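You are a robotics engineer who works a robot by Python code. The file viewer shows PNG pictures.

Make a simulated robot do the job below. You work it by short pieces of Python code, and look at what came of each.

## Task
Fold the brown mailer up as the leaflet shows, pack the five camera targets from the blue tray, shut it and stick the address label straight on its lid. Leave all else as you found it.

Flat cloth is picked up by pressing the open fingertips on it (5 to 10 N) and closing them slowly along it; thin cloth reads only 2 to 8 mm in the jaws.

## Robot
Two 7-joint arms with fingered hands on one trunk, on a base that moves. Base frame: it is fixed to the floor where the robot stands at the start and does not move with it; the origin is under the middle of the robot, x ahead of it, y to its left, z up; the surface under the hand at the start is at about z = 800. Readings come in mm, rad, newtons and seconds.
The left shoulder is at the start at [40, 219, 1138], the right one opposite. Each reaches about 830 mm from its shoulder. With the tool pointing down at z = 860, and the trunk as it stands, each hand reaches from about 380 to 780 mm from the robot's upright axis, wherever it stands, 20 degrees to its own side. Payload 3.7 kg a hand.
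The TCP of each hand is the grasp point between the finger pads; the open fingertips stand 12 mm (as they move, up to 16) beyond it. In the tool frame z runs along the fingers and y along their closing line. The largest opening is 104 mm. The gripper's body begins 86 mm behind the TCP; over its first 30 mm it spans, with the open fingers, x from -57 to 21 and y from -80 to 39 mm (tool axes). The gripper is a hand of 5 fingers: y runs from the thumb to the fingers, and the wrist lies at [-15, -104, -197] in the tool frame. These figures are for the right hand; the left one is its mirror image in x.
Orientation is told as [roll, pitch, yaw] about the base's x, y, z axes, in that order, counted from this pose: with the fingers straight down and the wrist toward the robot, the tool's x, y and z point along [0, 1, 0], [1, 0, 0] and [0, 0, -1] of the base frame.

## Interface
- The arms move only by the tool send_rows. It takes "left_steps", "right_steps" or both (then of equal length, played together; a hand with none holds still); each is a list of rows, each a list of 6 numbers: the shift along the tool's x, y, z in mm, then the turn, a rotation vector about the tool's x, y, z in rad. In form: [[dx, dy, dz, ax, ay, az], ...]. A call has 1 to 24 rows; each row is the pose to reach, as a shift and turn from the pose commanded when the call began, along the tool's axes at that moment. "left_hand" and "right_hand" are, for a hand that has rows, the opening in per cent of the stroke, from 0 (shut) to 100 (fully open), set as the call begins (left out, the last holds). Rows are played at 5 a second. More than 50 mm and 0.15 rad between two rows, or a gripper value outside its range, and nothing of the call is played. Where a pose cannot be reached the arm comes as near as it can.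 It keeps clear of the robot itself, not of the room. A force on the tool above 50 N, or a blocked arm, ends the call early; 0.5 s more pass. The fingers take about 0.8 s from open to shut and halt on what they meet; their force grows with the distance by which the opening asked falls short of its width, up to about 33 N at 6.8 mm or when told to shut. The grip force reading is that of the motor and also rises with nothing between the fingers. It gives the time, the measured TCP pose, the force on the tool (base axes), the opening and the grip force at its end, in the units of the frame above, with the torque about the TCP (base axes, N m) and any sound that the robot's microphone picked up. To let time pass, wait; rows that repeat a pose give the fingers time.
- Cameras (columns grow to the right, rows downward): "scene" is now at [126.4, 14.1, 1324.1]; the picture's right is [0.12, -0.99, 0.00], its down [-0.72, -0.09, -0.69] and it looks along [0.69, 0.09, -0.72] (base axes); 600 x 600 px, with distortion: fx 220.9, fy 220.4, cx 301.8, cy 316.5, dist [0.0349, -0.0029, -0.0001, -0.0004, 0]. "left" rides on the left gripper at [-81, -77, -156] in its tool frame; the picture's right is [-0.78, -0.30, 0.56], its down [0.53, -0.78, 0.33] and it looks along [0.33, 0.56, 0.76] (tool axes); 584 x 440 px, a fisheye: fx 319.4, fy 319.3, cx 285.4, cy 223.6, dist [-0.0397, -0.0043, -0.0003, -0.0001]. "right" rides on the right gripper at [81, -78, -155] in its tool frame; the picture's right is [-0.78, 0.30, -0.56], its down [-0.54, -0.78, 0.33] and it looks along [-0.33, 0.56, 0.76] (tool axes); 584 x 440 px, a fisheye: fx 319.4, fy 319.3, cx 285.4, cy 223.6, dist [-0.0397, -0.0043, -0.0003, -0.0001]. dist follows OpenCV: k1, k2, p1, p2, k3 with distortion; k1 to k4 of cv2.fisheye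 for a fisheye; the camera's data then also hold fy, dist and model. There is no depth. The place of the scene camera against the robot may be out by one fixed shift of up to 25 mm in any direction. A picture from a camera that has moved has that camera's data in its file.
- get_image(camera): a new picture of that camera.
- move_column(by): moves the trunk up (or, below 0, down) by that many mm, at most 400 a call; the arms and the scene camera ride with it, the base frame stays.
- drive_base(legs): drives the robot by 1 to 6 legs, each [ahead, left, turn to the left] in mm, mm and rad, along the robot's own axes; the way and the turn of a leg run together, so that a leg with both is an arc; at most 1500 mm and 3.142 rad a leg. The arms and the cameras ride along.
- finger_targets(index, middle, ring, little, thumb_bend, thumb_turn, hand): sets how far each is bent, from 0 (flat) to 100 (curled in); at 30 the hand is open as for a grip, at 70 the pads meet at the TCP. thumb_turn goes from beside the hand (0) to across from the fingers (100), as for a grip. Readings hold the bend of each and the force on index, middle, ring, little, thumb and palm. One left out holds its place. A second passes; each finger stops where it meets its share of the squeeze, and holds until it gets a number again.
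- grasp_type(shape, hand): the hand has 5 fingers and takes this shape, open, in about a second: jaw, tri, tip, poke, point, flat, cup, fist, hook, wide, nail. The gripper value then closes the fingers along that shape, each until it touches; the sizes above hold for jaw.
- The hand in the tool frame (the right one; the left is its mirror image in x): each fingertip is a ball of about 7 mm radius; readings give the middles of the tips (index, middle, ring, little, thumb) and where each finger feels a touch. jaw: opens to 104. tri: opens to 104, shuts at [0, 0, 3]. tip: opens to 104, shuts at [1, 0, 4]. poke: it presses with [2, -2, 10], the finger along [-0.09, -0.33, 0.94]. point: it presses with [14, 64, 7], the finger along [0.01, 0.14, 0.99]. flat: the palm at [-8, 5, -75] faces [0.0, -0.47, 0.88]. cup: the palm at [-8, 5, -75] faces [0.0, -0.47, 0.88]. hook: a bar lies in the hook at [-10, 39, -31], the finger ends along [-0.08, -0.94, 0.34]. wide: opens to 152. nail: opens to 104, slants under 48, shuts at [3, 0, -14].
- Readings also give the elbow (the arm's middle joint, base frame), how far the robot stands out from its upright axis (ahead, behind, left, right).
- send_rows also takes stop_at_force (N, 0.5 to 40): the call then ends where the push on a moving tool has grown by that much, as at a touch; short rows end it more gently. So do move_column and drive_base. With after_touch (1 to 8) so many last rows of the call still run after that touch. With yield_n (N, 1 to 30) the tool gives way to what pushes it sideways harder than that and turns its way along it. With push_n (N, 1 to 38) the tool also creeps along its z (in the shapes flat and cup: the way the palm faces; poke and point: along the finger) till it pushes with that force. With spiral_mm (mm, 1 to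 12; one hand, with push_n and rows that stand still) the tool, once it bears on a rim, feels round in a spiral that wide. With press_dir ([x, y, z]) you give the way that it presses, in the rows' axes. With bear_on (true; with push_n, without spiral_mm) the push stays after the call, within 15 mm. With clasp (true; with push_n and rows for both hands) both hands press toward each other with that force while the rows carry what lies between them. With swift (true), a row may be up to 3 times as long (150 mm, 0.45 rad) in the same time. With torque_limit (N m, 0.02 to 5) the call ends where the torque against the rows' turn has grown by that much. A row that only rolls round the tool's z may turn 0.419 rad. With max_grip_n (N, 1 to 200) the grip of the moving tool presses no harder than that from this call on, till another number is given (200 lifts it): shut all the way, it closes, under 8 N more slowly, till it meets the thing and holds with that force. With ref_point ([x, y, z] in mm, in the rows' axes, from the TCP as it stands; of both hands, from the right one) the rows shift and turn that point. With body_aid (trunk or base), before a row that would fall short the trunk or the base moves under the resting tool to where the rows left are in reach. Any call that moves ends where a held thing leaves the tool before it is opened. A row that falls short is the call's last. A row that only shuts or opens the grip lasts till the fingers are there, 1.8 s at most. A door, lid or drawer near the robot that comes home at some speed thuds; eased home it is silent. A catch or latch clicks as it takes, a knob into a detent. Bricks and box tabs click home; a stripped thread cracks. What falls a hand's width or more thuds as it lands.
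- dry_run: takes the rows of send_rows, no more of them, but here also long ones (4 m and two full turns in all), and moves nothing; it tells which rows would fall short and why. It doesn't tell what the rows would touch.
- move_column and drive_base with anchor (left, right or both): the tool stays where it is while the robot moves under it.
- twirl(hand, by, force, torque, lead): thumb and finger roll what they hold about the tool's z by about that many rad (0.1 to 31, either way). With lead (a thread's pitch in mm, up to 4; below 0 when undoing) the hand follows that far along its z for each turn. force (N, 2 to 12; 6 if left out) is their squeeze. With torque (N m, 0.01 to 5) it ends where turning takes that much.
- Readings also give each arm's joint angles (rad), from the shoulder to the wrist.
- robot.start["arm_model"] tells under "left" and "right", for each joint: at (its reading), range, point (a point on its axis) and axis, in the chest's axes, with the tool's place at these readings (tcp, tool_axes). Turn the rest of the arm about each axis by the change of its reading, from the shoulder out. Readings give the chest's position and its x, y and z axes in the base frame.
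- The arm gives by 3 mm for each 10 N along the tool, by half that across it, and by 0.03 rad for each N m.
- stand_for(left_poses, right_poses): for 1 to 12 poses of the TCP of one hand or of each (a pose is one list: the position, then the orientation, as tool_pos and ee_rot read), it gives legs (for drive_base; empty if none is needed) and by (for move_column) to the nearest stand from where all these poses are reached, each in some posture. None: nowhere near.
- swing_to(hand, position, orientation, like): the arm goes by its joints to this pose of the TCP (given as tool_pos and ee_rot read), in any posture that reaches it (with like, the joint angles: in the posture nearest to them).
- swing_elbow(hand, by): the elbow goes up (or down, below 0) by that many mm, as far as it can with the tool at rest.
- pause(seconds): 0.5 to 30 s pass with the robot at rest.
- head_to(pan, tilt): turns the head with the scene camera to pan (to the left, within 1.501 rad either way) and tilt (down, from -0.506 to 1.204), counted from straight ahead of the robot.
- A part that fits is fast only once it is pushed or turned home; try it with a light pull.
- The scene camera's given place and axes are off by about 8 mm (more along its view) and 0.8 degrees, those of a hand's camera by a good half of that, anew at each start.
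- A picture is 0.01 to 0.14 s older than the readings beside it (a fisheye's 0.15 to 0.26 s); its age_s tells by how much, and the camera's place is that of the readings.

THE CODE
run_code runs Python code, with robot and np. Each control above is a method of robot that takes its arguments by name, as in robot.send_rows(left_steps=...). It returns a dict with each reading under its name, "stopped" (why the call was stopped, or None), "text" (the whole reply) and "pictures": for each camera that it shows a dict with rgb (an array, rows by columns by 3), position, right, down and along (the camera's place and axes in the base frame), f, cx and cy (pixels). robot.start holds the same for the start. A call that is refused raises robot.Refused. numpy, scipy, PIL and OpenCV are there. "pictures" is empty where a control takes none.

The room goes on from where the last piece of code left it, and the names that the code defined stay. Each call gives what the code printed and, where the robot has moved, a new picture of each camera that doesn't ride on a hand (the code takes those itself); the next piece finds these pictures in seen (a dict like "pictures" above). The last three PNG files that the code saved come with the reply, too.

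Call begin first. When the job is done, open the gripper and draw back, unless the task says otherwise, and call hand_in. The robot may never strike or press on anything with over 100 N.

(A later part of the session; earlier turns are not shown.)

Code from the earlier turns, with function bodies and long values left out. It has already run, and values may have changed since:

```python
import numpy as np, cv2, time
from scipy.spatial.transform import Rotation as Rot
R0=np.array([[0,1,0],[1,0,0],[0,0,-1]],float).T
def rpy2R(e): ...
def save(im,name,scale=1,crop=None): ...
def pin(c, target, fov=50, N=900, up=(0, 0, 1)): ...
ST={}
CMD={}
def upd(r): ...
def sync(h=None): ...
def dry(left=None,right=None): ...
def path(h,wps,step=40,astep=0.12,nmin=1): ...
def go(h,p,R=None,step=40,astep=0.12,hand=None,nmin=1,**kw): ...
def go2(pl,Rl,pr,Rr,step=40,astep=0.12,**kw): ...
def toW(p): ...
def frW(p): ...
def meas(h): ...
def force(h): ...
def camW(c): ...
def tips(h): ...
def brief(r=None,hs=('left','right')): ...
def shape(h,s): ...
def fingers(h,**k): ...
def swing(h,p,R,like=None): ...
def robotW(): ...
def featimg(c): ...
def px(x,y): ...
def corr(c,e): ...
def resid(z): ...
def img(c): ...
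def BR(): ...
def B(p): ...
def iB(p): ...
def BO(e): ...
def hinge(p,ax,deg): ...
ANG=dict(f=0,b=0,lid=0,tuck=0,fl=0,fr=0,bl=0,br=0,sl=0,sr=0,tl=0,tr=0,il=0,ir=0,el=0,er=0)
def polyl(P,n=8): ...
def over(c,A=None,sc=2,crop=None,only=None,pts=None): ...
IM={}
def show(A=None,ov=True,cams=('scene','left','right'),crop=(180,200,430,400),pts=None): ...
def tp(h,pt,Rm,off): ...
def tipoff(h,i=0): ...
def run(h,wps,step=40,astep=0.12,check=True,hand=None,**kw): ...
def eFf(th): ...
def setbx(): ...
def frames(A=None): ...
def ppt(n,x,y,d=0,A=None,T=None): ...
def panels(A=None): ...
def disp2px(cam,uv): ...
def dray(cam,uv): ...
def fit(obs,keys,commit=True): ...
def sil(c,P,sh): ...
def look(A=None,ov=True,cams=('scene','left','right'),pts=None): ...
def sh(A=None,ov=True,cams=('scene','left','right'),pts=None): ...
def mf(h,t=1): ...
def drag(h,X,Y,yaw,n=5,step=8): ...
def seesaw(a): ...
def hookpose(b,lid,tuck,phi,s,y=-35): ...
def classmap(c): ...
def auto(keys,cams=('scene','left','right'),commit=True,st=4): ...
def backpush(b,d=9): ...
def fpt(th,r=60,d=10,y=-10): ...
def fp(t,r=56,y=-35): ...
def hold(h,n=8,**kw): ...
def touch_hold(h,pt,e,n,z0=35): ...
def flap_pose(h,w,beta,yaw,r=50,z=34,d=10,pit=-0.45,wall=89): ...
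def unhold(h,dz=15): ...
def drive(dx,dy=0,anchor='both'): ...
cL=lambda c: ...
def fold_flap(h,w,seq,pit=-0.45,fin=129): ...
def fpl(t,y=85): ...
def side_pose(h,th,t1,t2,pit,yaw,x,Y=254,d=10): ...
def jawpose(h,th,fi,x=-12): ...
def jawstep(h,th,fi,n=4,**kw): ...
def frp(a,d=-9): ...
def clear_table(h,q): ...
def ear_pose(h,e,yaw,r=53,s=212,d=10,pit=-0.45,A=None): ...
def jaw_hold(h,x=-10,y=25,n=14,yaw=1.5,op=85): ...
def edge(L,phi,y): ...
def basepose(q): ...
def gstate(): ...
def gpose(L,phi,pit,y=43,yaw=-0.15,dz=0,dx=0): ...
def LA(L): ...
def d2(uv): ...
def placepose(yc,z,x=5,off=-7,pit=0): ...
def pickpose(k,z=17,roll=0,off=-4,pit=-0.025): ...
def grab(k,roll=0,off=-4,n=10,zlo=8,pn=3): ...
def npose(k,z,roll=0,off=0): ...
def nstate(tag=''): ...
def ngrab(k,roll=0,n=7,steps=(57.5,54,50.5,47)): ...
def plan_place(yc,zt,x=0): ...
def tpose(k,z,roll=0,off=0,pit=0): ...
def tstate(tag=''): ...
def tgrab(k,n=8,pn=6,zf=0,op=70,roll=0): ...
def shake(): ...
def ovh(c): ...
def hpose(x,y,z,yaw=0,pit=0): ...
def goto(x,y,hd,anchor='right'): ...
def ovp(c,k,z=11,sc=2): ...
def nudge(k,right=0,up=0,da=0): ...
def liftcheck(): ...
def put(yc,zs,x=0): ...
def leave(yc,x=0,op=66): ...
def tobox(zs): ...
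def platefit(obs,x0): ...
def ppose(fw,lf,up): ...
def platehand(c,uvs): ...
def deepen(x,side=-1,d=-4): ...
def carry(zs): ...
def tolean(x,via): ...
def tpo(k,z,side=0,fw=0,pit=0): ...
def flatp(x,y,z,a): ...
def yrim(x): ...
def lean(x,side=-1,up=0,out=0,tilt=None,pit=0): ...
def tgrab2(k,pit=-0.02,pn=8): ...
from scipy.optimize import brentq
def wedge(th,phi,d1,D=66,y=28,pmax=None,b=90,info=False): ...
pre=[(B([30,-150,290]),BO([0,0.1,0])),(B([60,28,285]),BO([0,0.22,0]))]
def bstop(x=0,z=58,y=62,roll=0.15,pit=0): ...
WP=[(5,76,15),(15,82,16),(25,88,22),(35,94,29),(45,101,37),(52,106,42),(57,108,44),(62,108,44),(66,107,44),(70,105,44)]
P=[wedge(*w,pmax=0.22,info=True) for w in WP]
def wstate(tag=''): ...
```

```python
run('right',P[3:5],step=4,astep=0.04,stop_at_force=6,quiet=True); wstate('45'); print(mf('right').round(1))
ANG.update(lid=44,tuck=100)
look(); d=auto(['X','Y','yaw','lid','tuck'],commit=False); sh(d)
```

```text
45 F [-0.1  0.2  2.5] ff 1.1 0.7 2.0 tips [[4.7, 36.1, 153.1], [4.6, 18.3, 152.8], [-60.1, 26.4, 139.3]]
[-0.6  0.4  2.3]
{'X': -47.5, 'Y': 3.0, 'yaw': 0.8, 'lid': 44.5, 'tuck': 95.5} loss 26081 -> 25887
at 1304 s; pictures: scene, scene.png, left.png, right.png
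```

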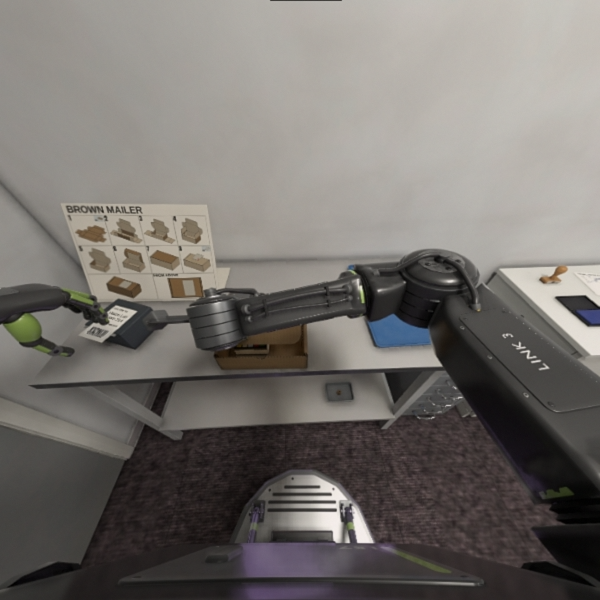

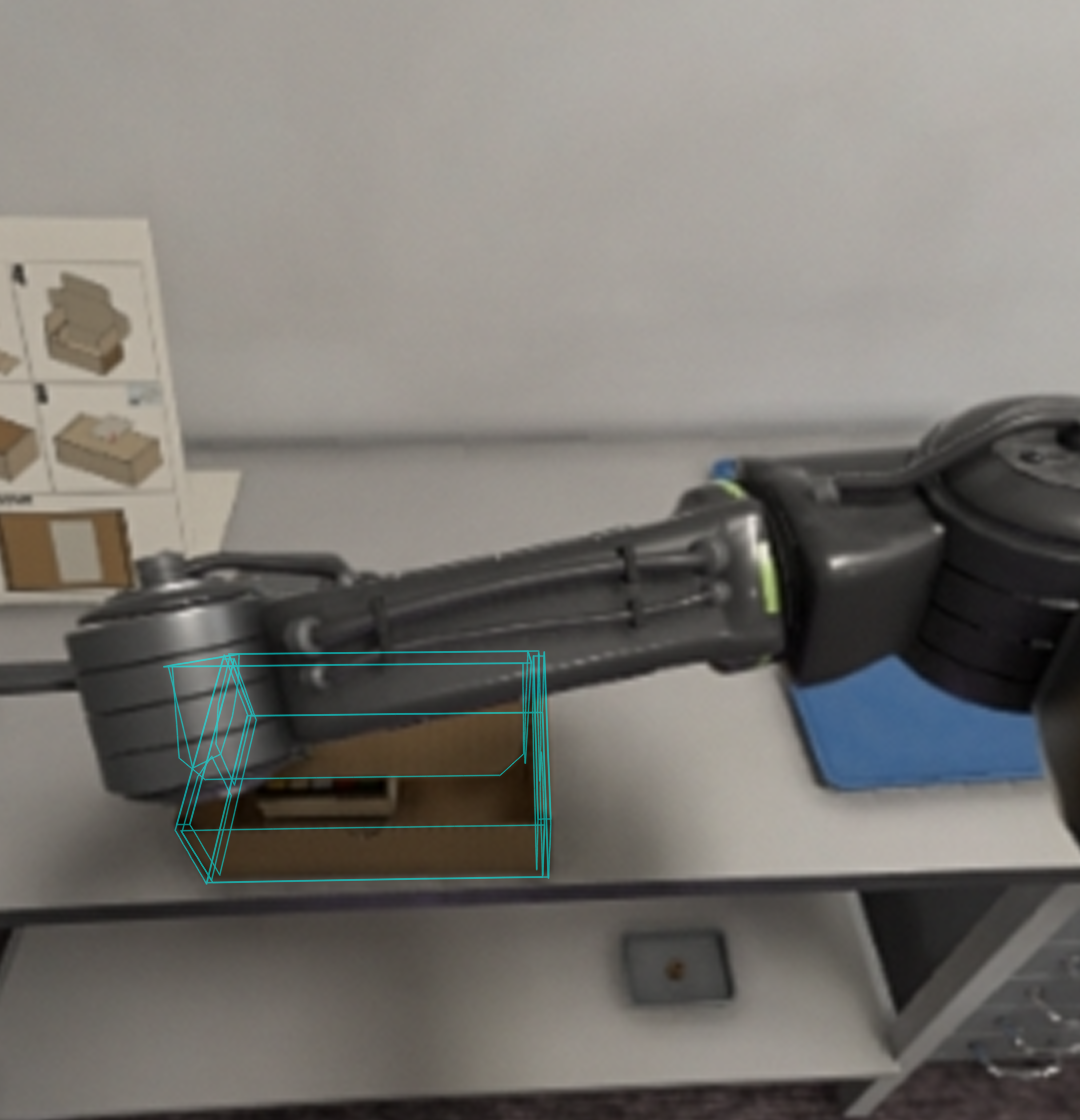

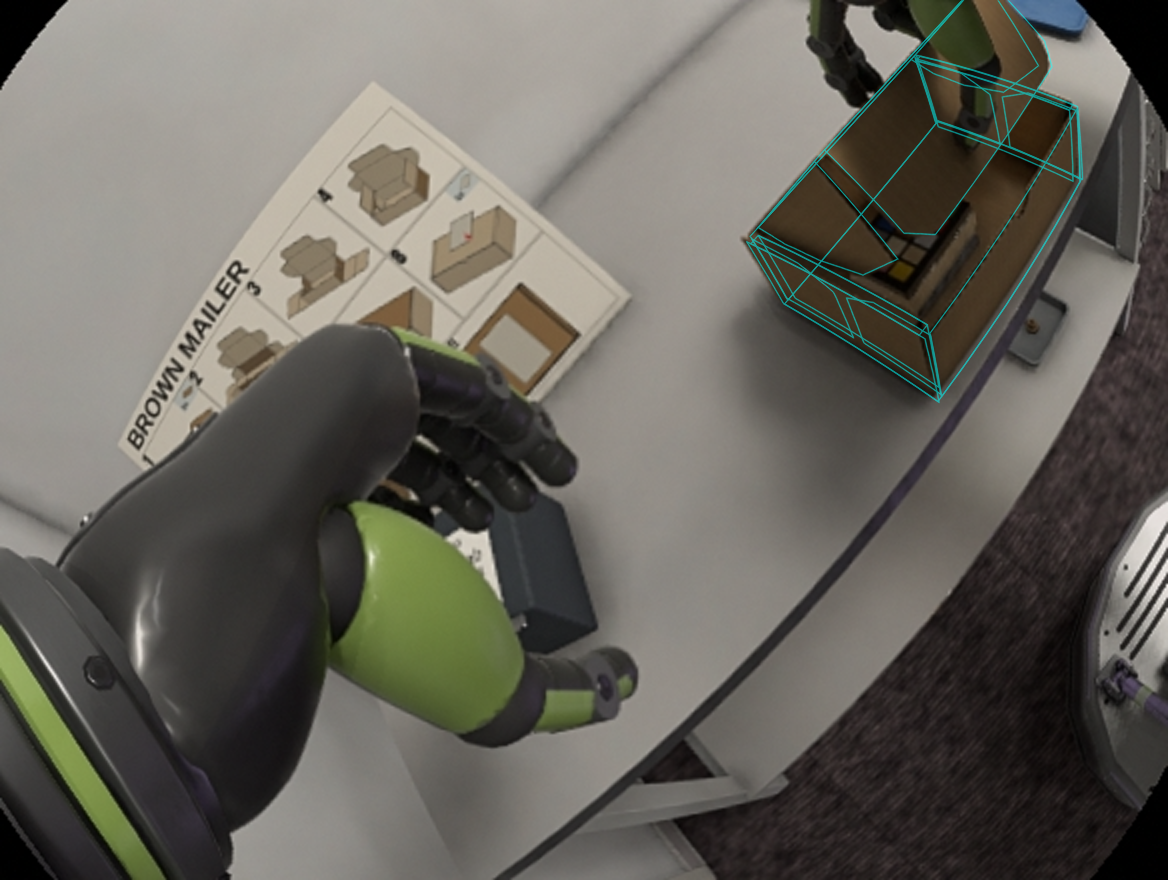

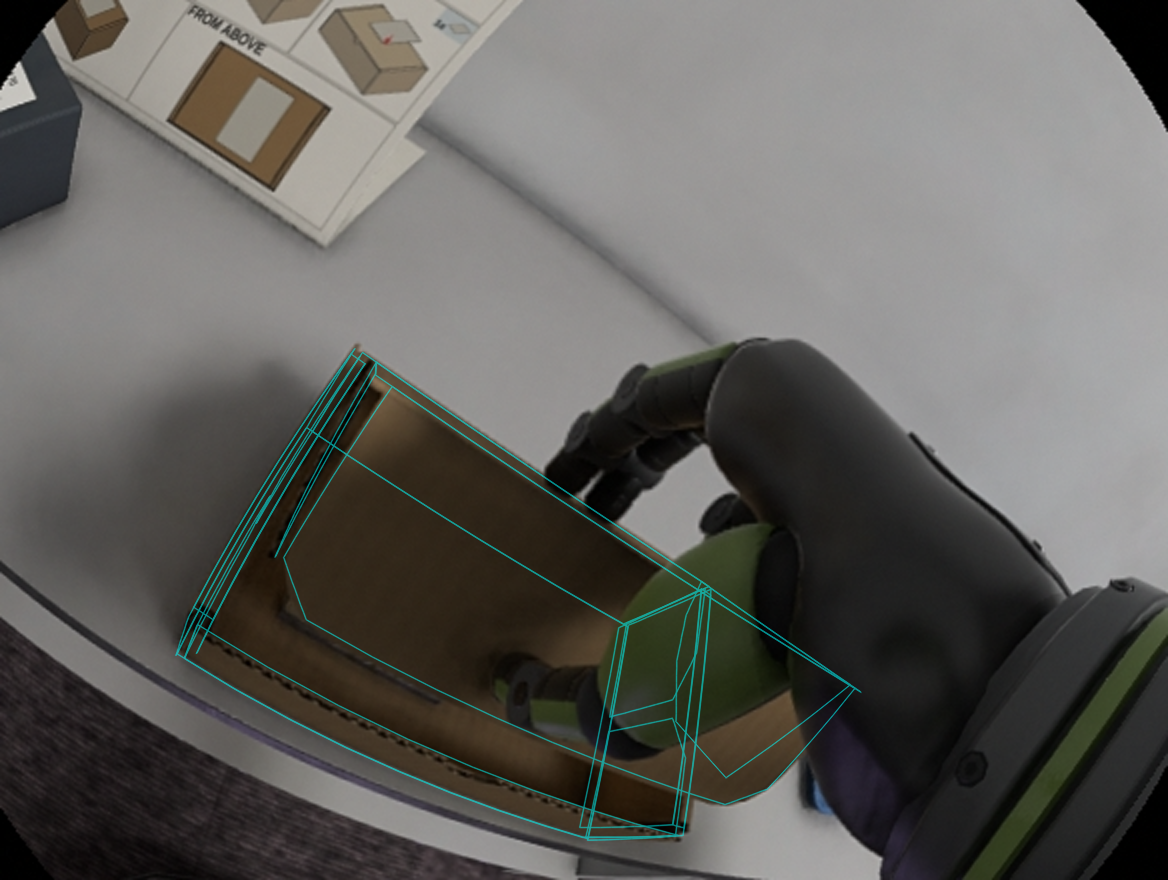

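```python
sync('left')
run('left',[([-13,250,150],[0,0,-1.1])],step=25,quiet=True)
run('right',[wedge(52,106,42),wedge(56,109,44)],step=3,astep=0.03,stop_at_force=6,quiet=True); wstate('56'); print(mf('right').round(1))
ANG.update(lid=55,tuck=105)
look(); d=auto(['X','Y','yaw','lid','tuck'],commit=False); sh(d,cams=('scene','right'))
save(pin(IM['left'],B([-60,60,85]),40,900),'left.png')
```

```text
56 F [-2.6  0.1  1.7] ff 0.5 0.5 2.3 tips [[-4.2, 33.8, 135.5], [-2.3, 17.2, 135.7], [-64.0, 25.2, 112.7]]
[-1.6 -0.1  2. ]
{'X': -46.0, 'Y': 3.5, 'yaw': 0.8, 'lid': 56.0, 'tuck': 101.0} loss 23752 -> 23351
at 1310 s; pictures: scene, scene.png, right.png, left.png
```

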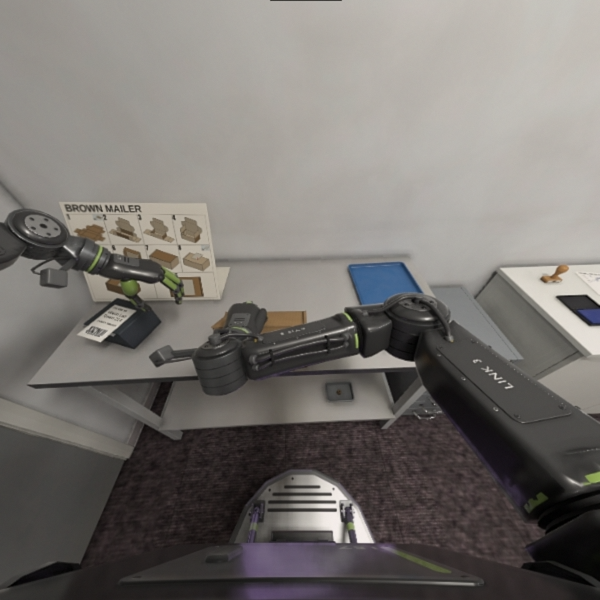

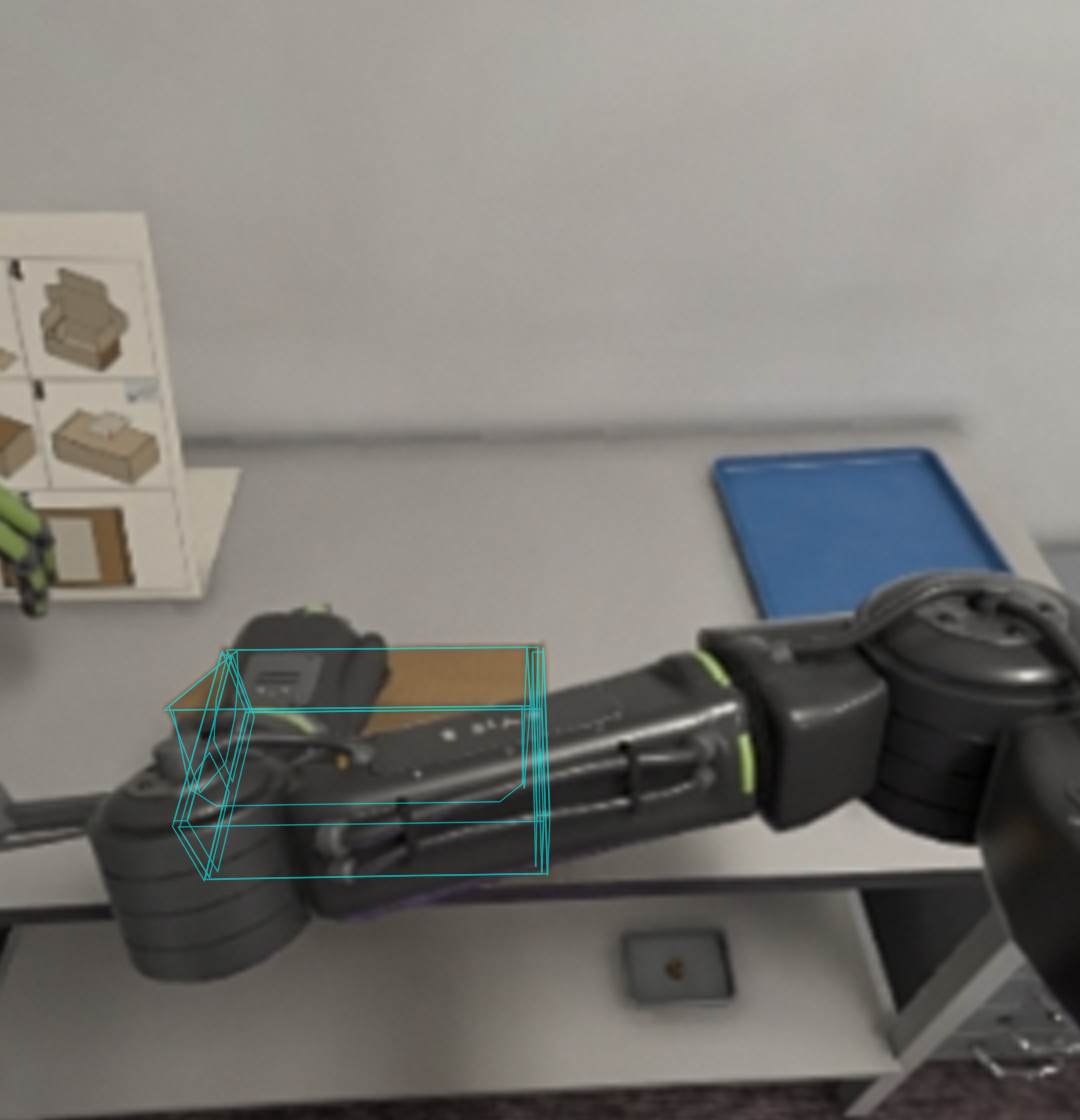

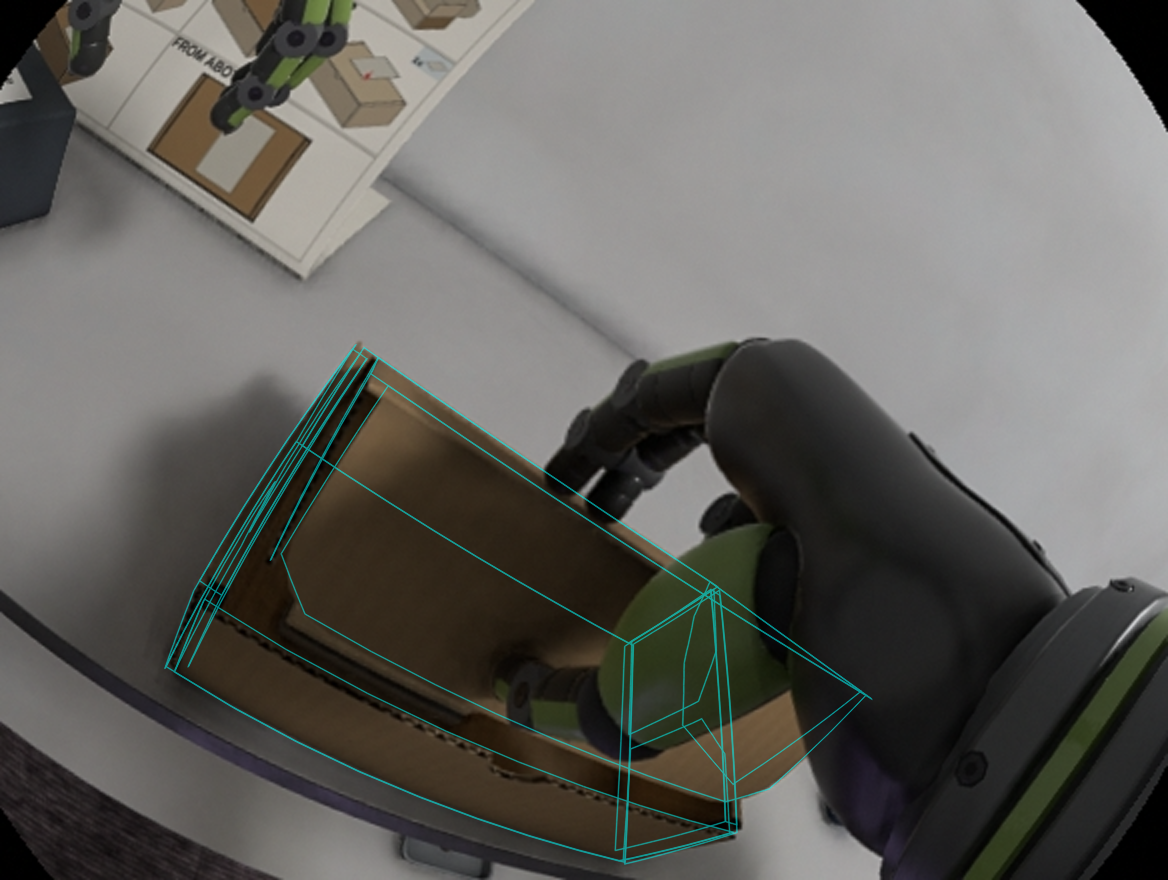

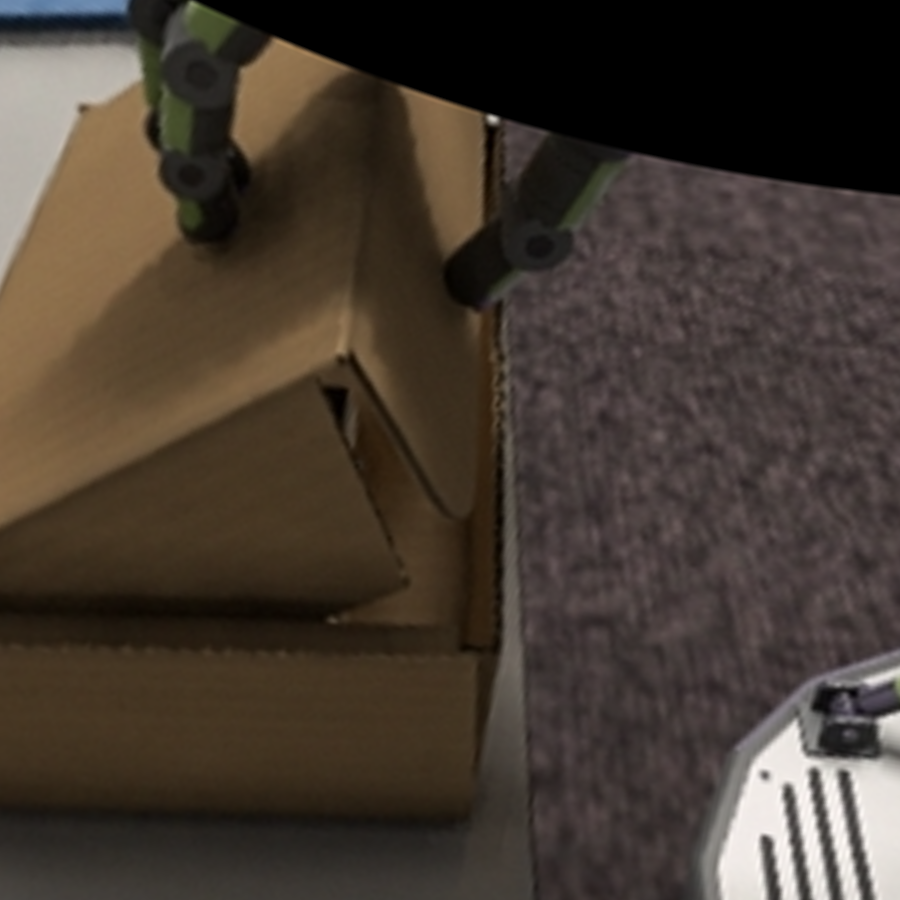

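```python
run('right',[wedge(60,109.5,44)],step=2,astep=0.03,stop_at_force=4,quiet=True); wstate('60'); upd(robot.pause(seconds=0.5)); a=pin(img('left'),B([-60,60,85]),30,600)
if not ST['stopped']:
    run('right',[wedge(64,109,44),wedge(68,107.5,44)],step=2,astep=0.03,stop_at_force=4,quiet=True); wstate('68'); print(mf('right').round(1))
save(np.hstack([a,pin(img('left'),B([-60,60,85]),30,600)]),'left.png'); save(img('right')['rgb'],'r.png',2)
```

```text
60 F [-1.2 -0.1  1.2] ff 1.2 0.5 2.3 tips [[-6.4, 36.3, 128.9], [-6.7, 18.4, 128.4], [-66.7, 27.4, 101.5]]
68 F [ 0.3 -0.6  2.2] ff 1.2 0.9 1.2 tips [[-15.9, 37.0, 118.6], [-15.2, 18.2, 119.0], [-70.7, 27.4, 85.2]]
[0.2 0.1 1.9]
at 1315 s; pictures: scene, left.png, r.png
```

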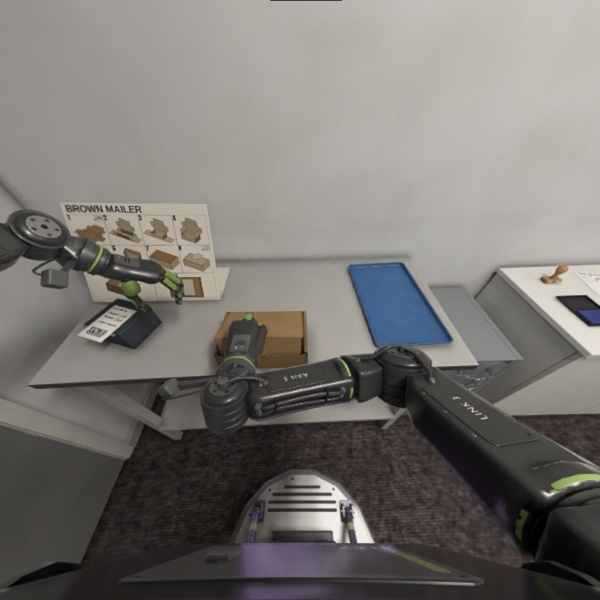

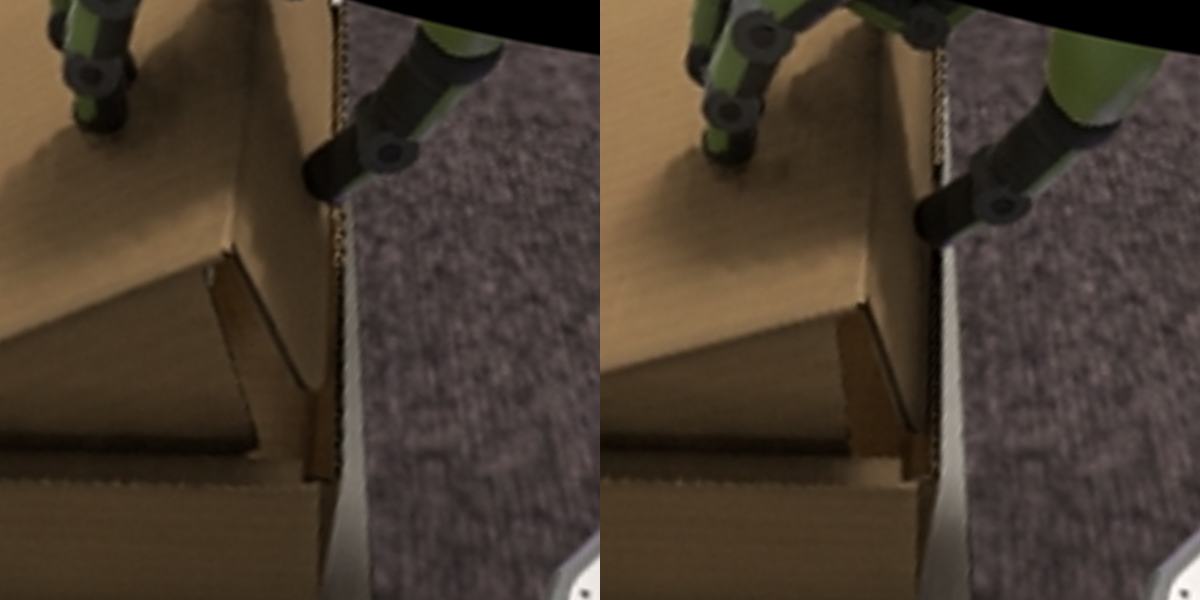

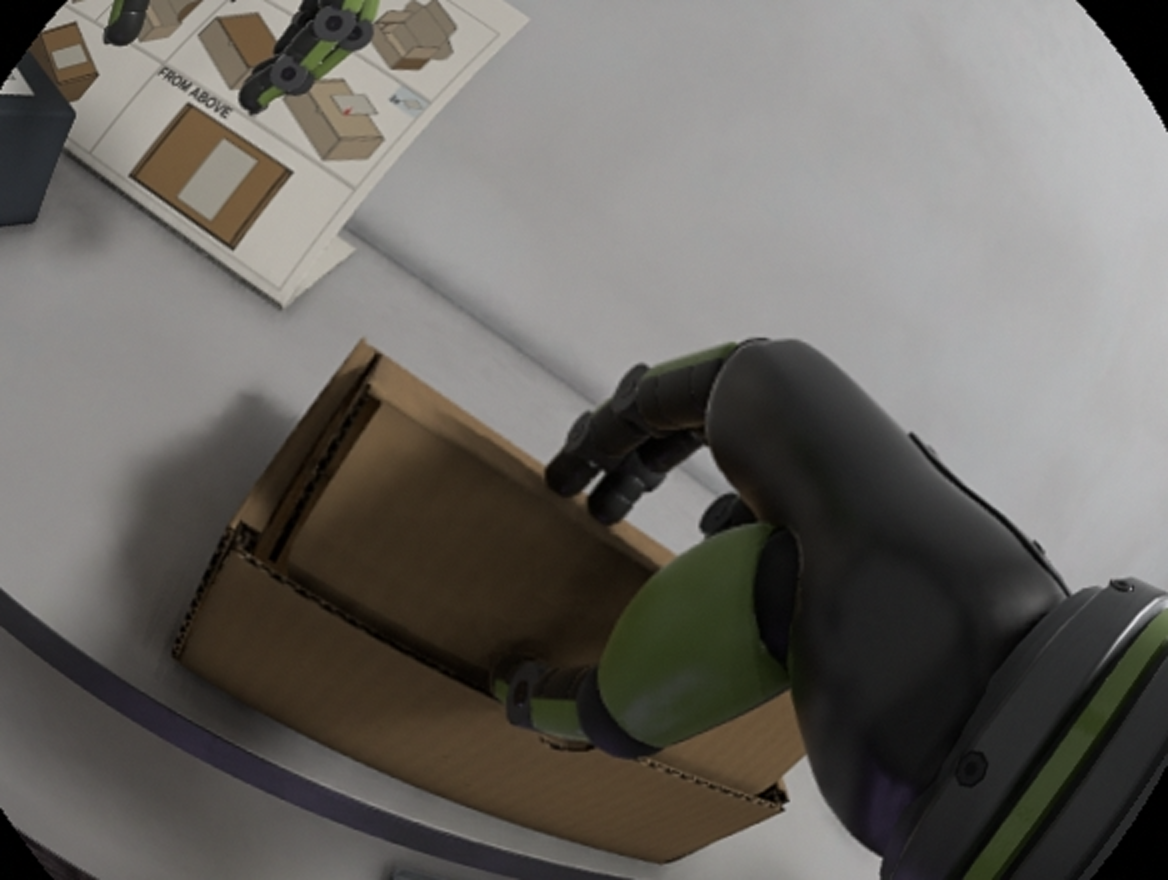

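```python
print(ST['right_bend'])
r=fingers('right',thumb_bend=28); print(r['stopped']); wstate('thumb off')
def fpose(th,d1,pit,y=28,off=8.5):
    F=ppt('lid',286-d1,y,-off,dict(b=90,lid=th)); o=np.array(ST['right_fingertips'])[:2].mean(0)
    return tp('right',F,BO([0,pit,0]),o)
run('right',[fpose(71,44,-0.42),fpose(78,44,-0.3),fpose(84,44,-0.2)],step=3,astep=0.04,stop_at_force=7,quiet=True); wstate('84')
if not ST['stopped']:
    run('right',[fpose(92,44,-0.15)],step=1.5,astep=0.04,stop_at_force=8,quiet=True); wstate('92')
print(mf('right').round(1)); print(ST['text'][-400:])
save(pin(img('left'),B([-30,60,75]),40,900),'left.png'); save(img('right')['rgb'],'r.png',2)
```

```text
[50.0, 51.0, 95.0, 96.0, 51.0, 100.0]
None
thumb off F [-0.2  0.6  2.3] ff 0.8 1.4 0.1 tips [[-13.9, 38.5, 119.3], [-13.5, 20.3, 118.9], [-97.3, 21.4, 72.4]]
84 F [1.3 0.5 1.4] ff 0.0 1.5 0.1 tips [[-23.0, 36.1, 94.3], [-20.8, 18.1, 93.8], [-115.8, 22.5, 78.7]]
92 F [-0.   0.3  2.3] ff 0.1 2.3 0.1 tips [[-25.2, 36.3, 81.6], [-25.4, 18.6, 81.0], [-118.6, 22.6, 70.5]]
[ 0.6 -0.1  2.7]
-]
right_joint angles: [1.133, -0.073, -1.532, 1.726, 0.337, -1.787, 1.593]
right_elbow: [326.2, -307.3, 1031.4]
trunk travel left (down, up): [-400.0, 72.0]
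robot x, y, heading: [77.9, -34.7, -0.333]
stands out: [585.0, 343.0, 565.0, 274.0]
chest position: [80.6, -31.4, 1162.7]
chest axes: [[0.9436, -0.3312, -0.0021], [0.3312, 0.9436, -0.0023], [0.0027, 0.0015, 1.0]]
head pan, tilt: [0.002, 0.85]
at 1322 s; pictures: scene, left.png, r.png
```

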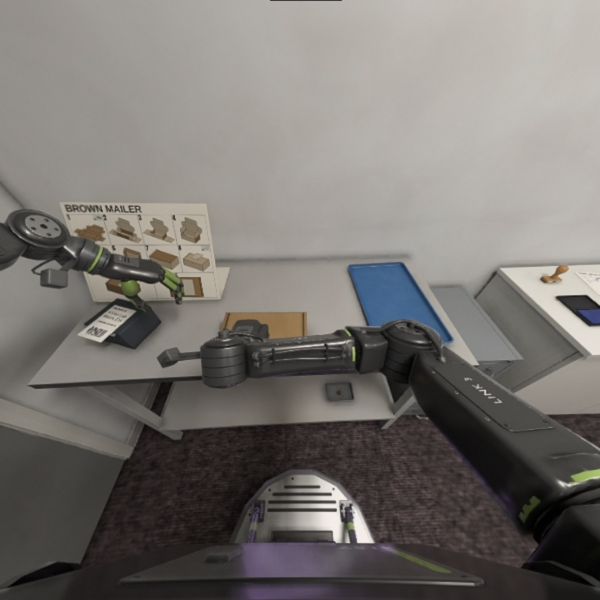

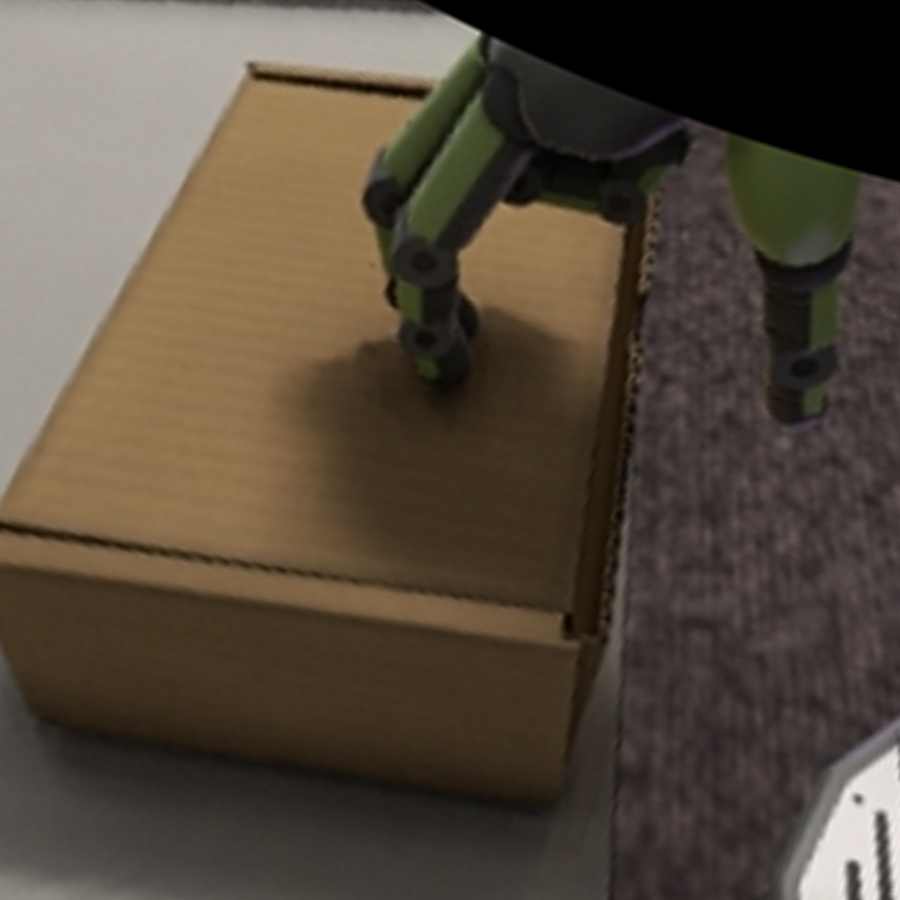

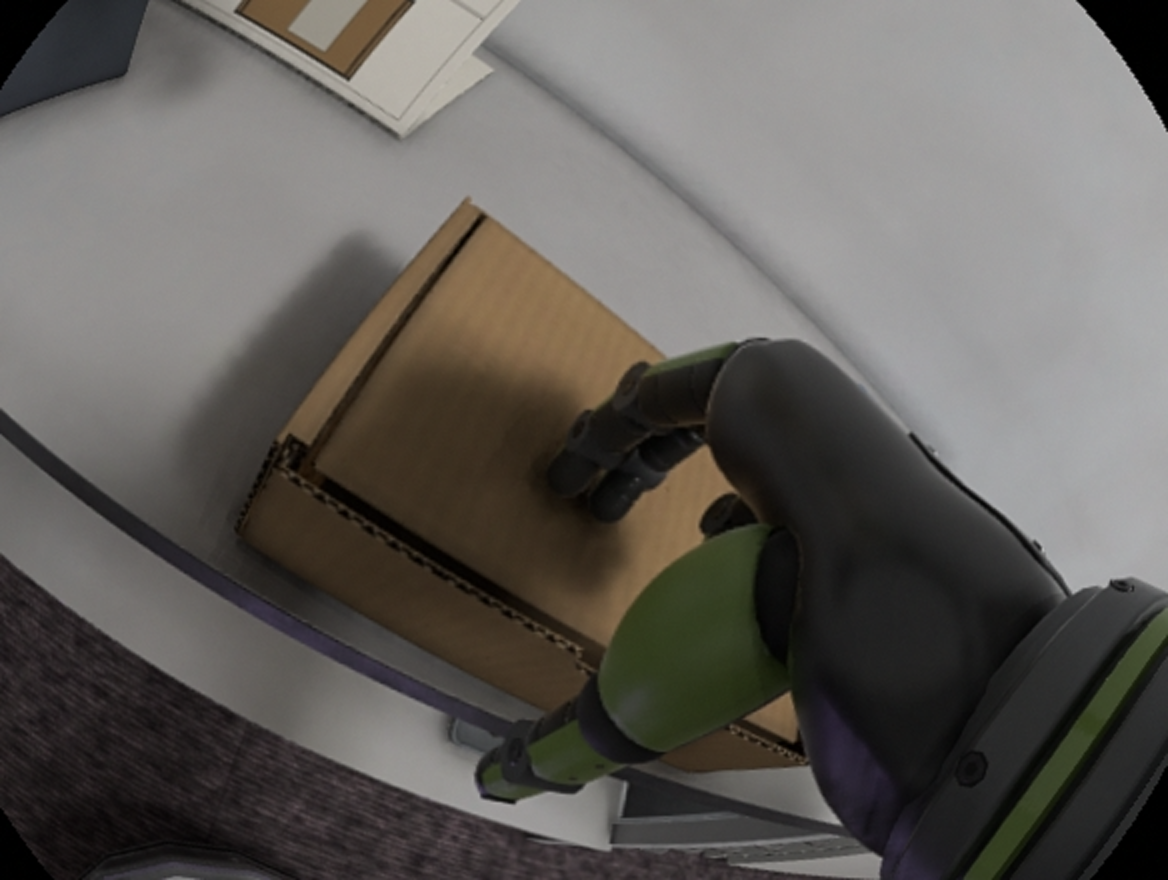

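```python
sync('right'); p,Rm=CMD['right']
r=go('right',p+[0,0,-6],step=1,stop_at_force=4.5,quiet=True); wstate('home'); print(mf('right',2).round(1)); a=pin(img('left'),B([-30,60,75]),40,600)
print([l for l in r['text'].split('\n') if ':' not in l or 'ound' in l])
sync('right'); p,Rm=CMD['right']
for dz in (4,8,12,18,26):
    go('right',p+[0,0,dz],step=2,quiet=True); f=mf('right',0.6); print(dz,f.round(1),iB(tips('right')[1]).round(1),ST['right_finger forces'][:2])
save(np.hstack([a,pin(img('left'),B([-30,60,75]),40,600)]),'left.png'); save(img('right')['rgb'],'r.png',2)
```

```text
STOPPED: stopped in row 4 (right hand): the force on the tool changed by as much as was asked; the commanded pose now lies on the row's line, as far along as the tool got
home F [-0.4  0.5  1. ] ff 0.1 1.2 0.1 tips [[-25.2, 37.1, 81.3], [-25.4, 19.4, 80.7], [-117.0, 22.9, 68.5]]
[ 0.5 -0.1  1.4]
[]
4 [ 0.2 -0.2  0.3] [-26.8  18.2  84.7] [0.0, 0.0]
8 [-0.1  0.1 -0. ] [-25.9  18.3  87.8] [0.1, 0.0]
12 [ 0.1  0.3 -0.3] [-26.   17.8  93.4] [0.0, 0.1]
18 [ 0.2  0.1 -0.1] [-26.9  18.8  98. ] [0.1, 0.0]
26 [-0.1  0.3 -0.2] [-26.3  18.8 106.2] [0.1, 0.1]
at 1333 s; pictures: scene, left.png, r.png
```

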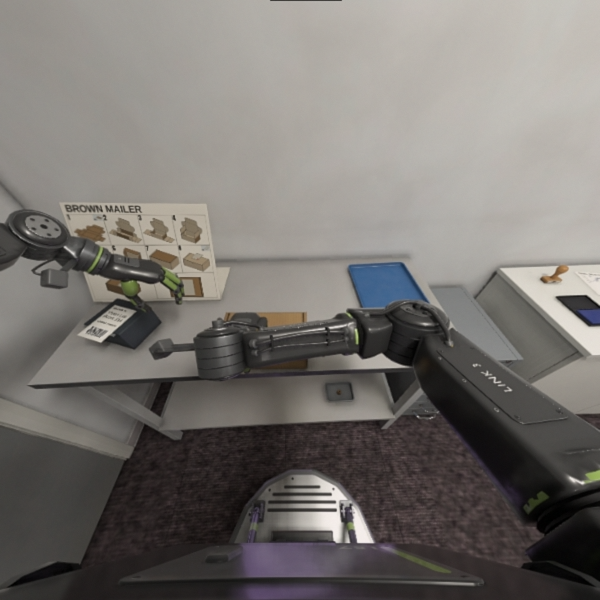

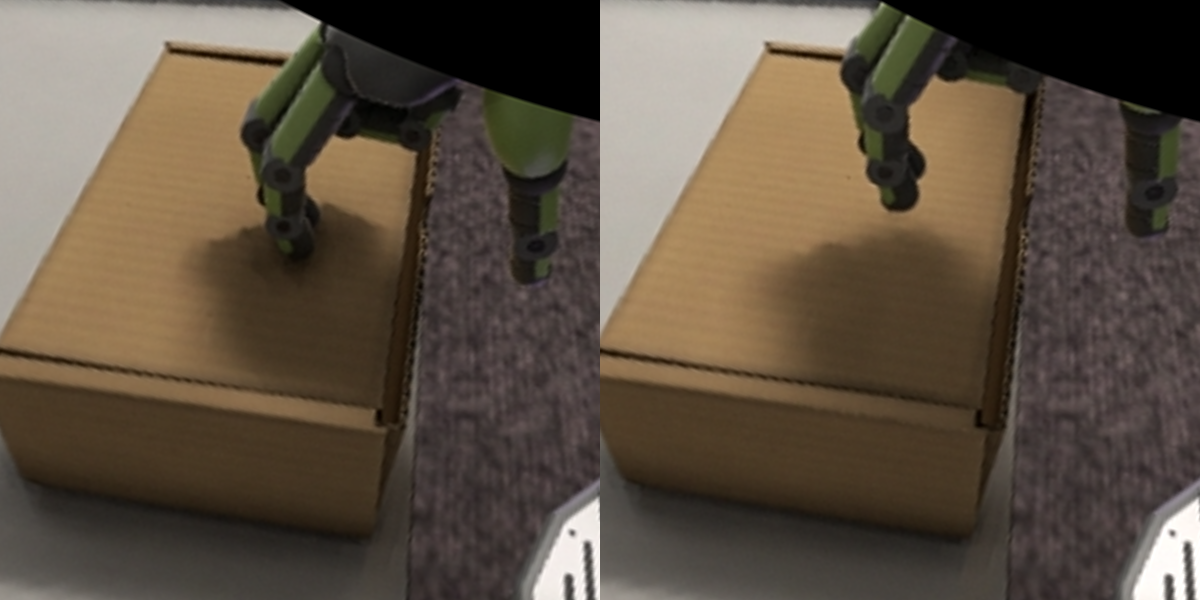

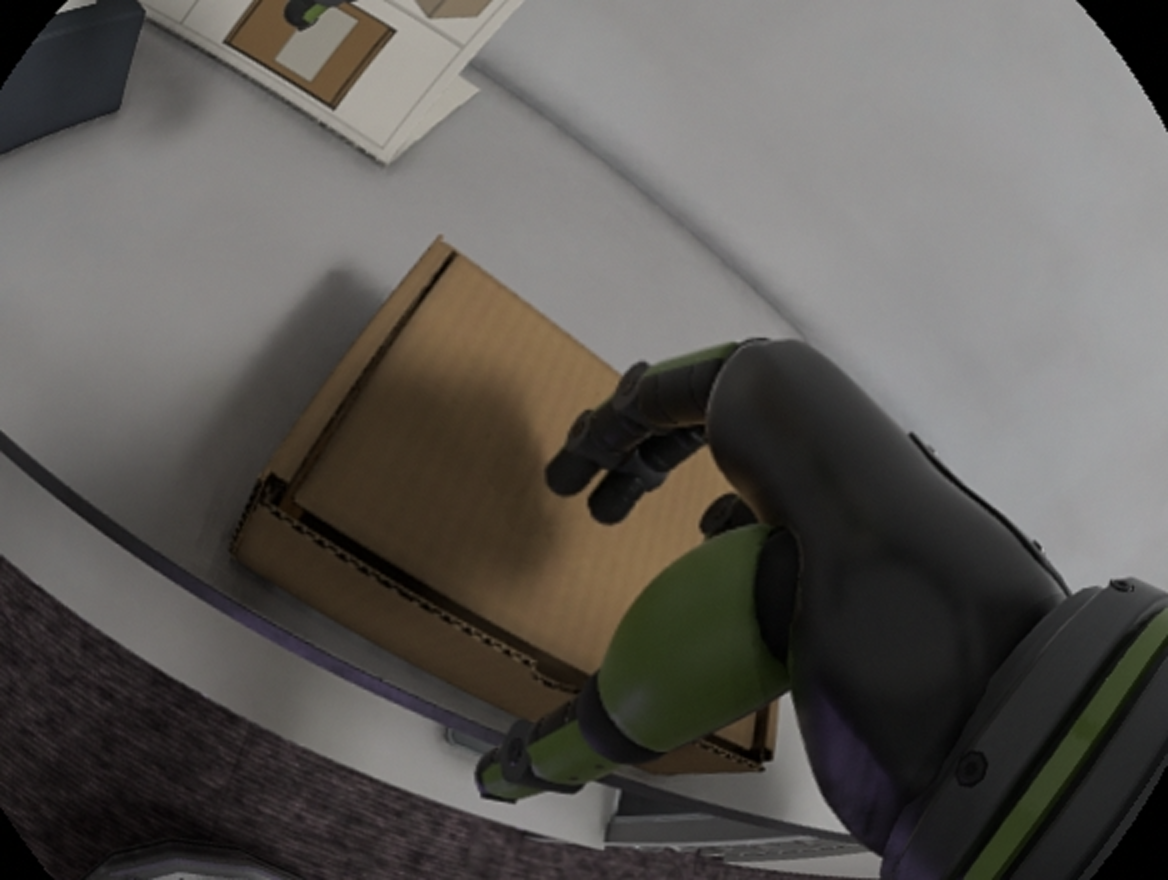

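```python
sync()
run('right',[(B([-40,0,150]),BO([0,-0.1,0])),([-10,-260,150],[0,0,1.0])],step=30,quiet=True)
run('left',[([-30,250,160],[0,0,-1.2])],step=25,quiet=True); upd(robot.pause(seconds=3))
ANG.update(lid=91,tuck=89,f=86,b=89,X=-46.5,Y=3.5)
look(); auto(['X','Y','yaw','f','b','lid']); sh()
```

```text
{'X': -45.5, 'Y': 2.5, 'yaw': 0.0, 'f': 84.5, 'b': 90.9, 'lid': 89.6} loss 35580 -> 35227
at 1339 s; pictures: scene, scene.png, left.png, right.png
```

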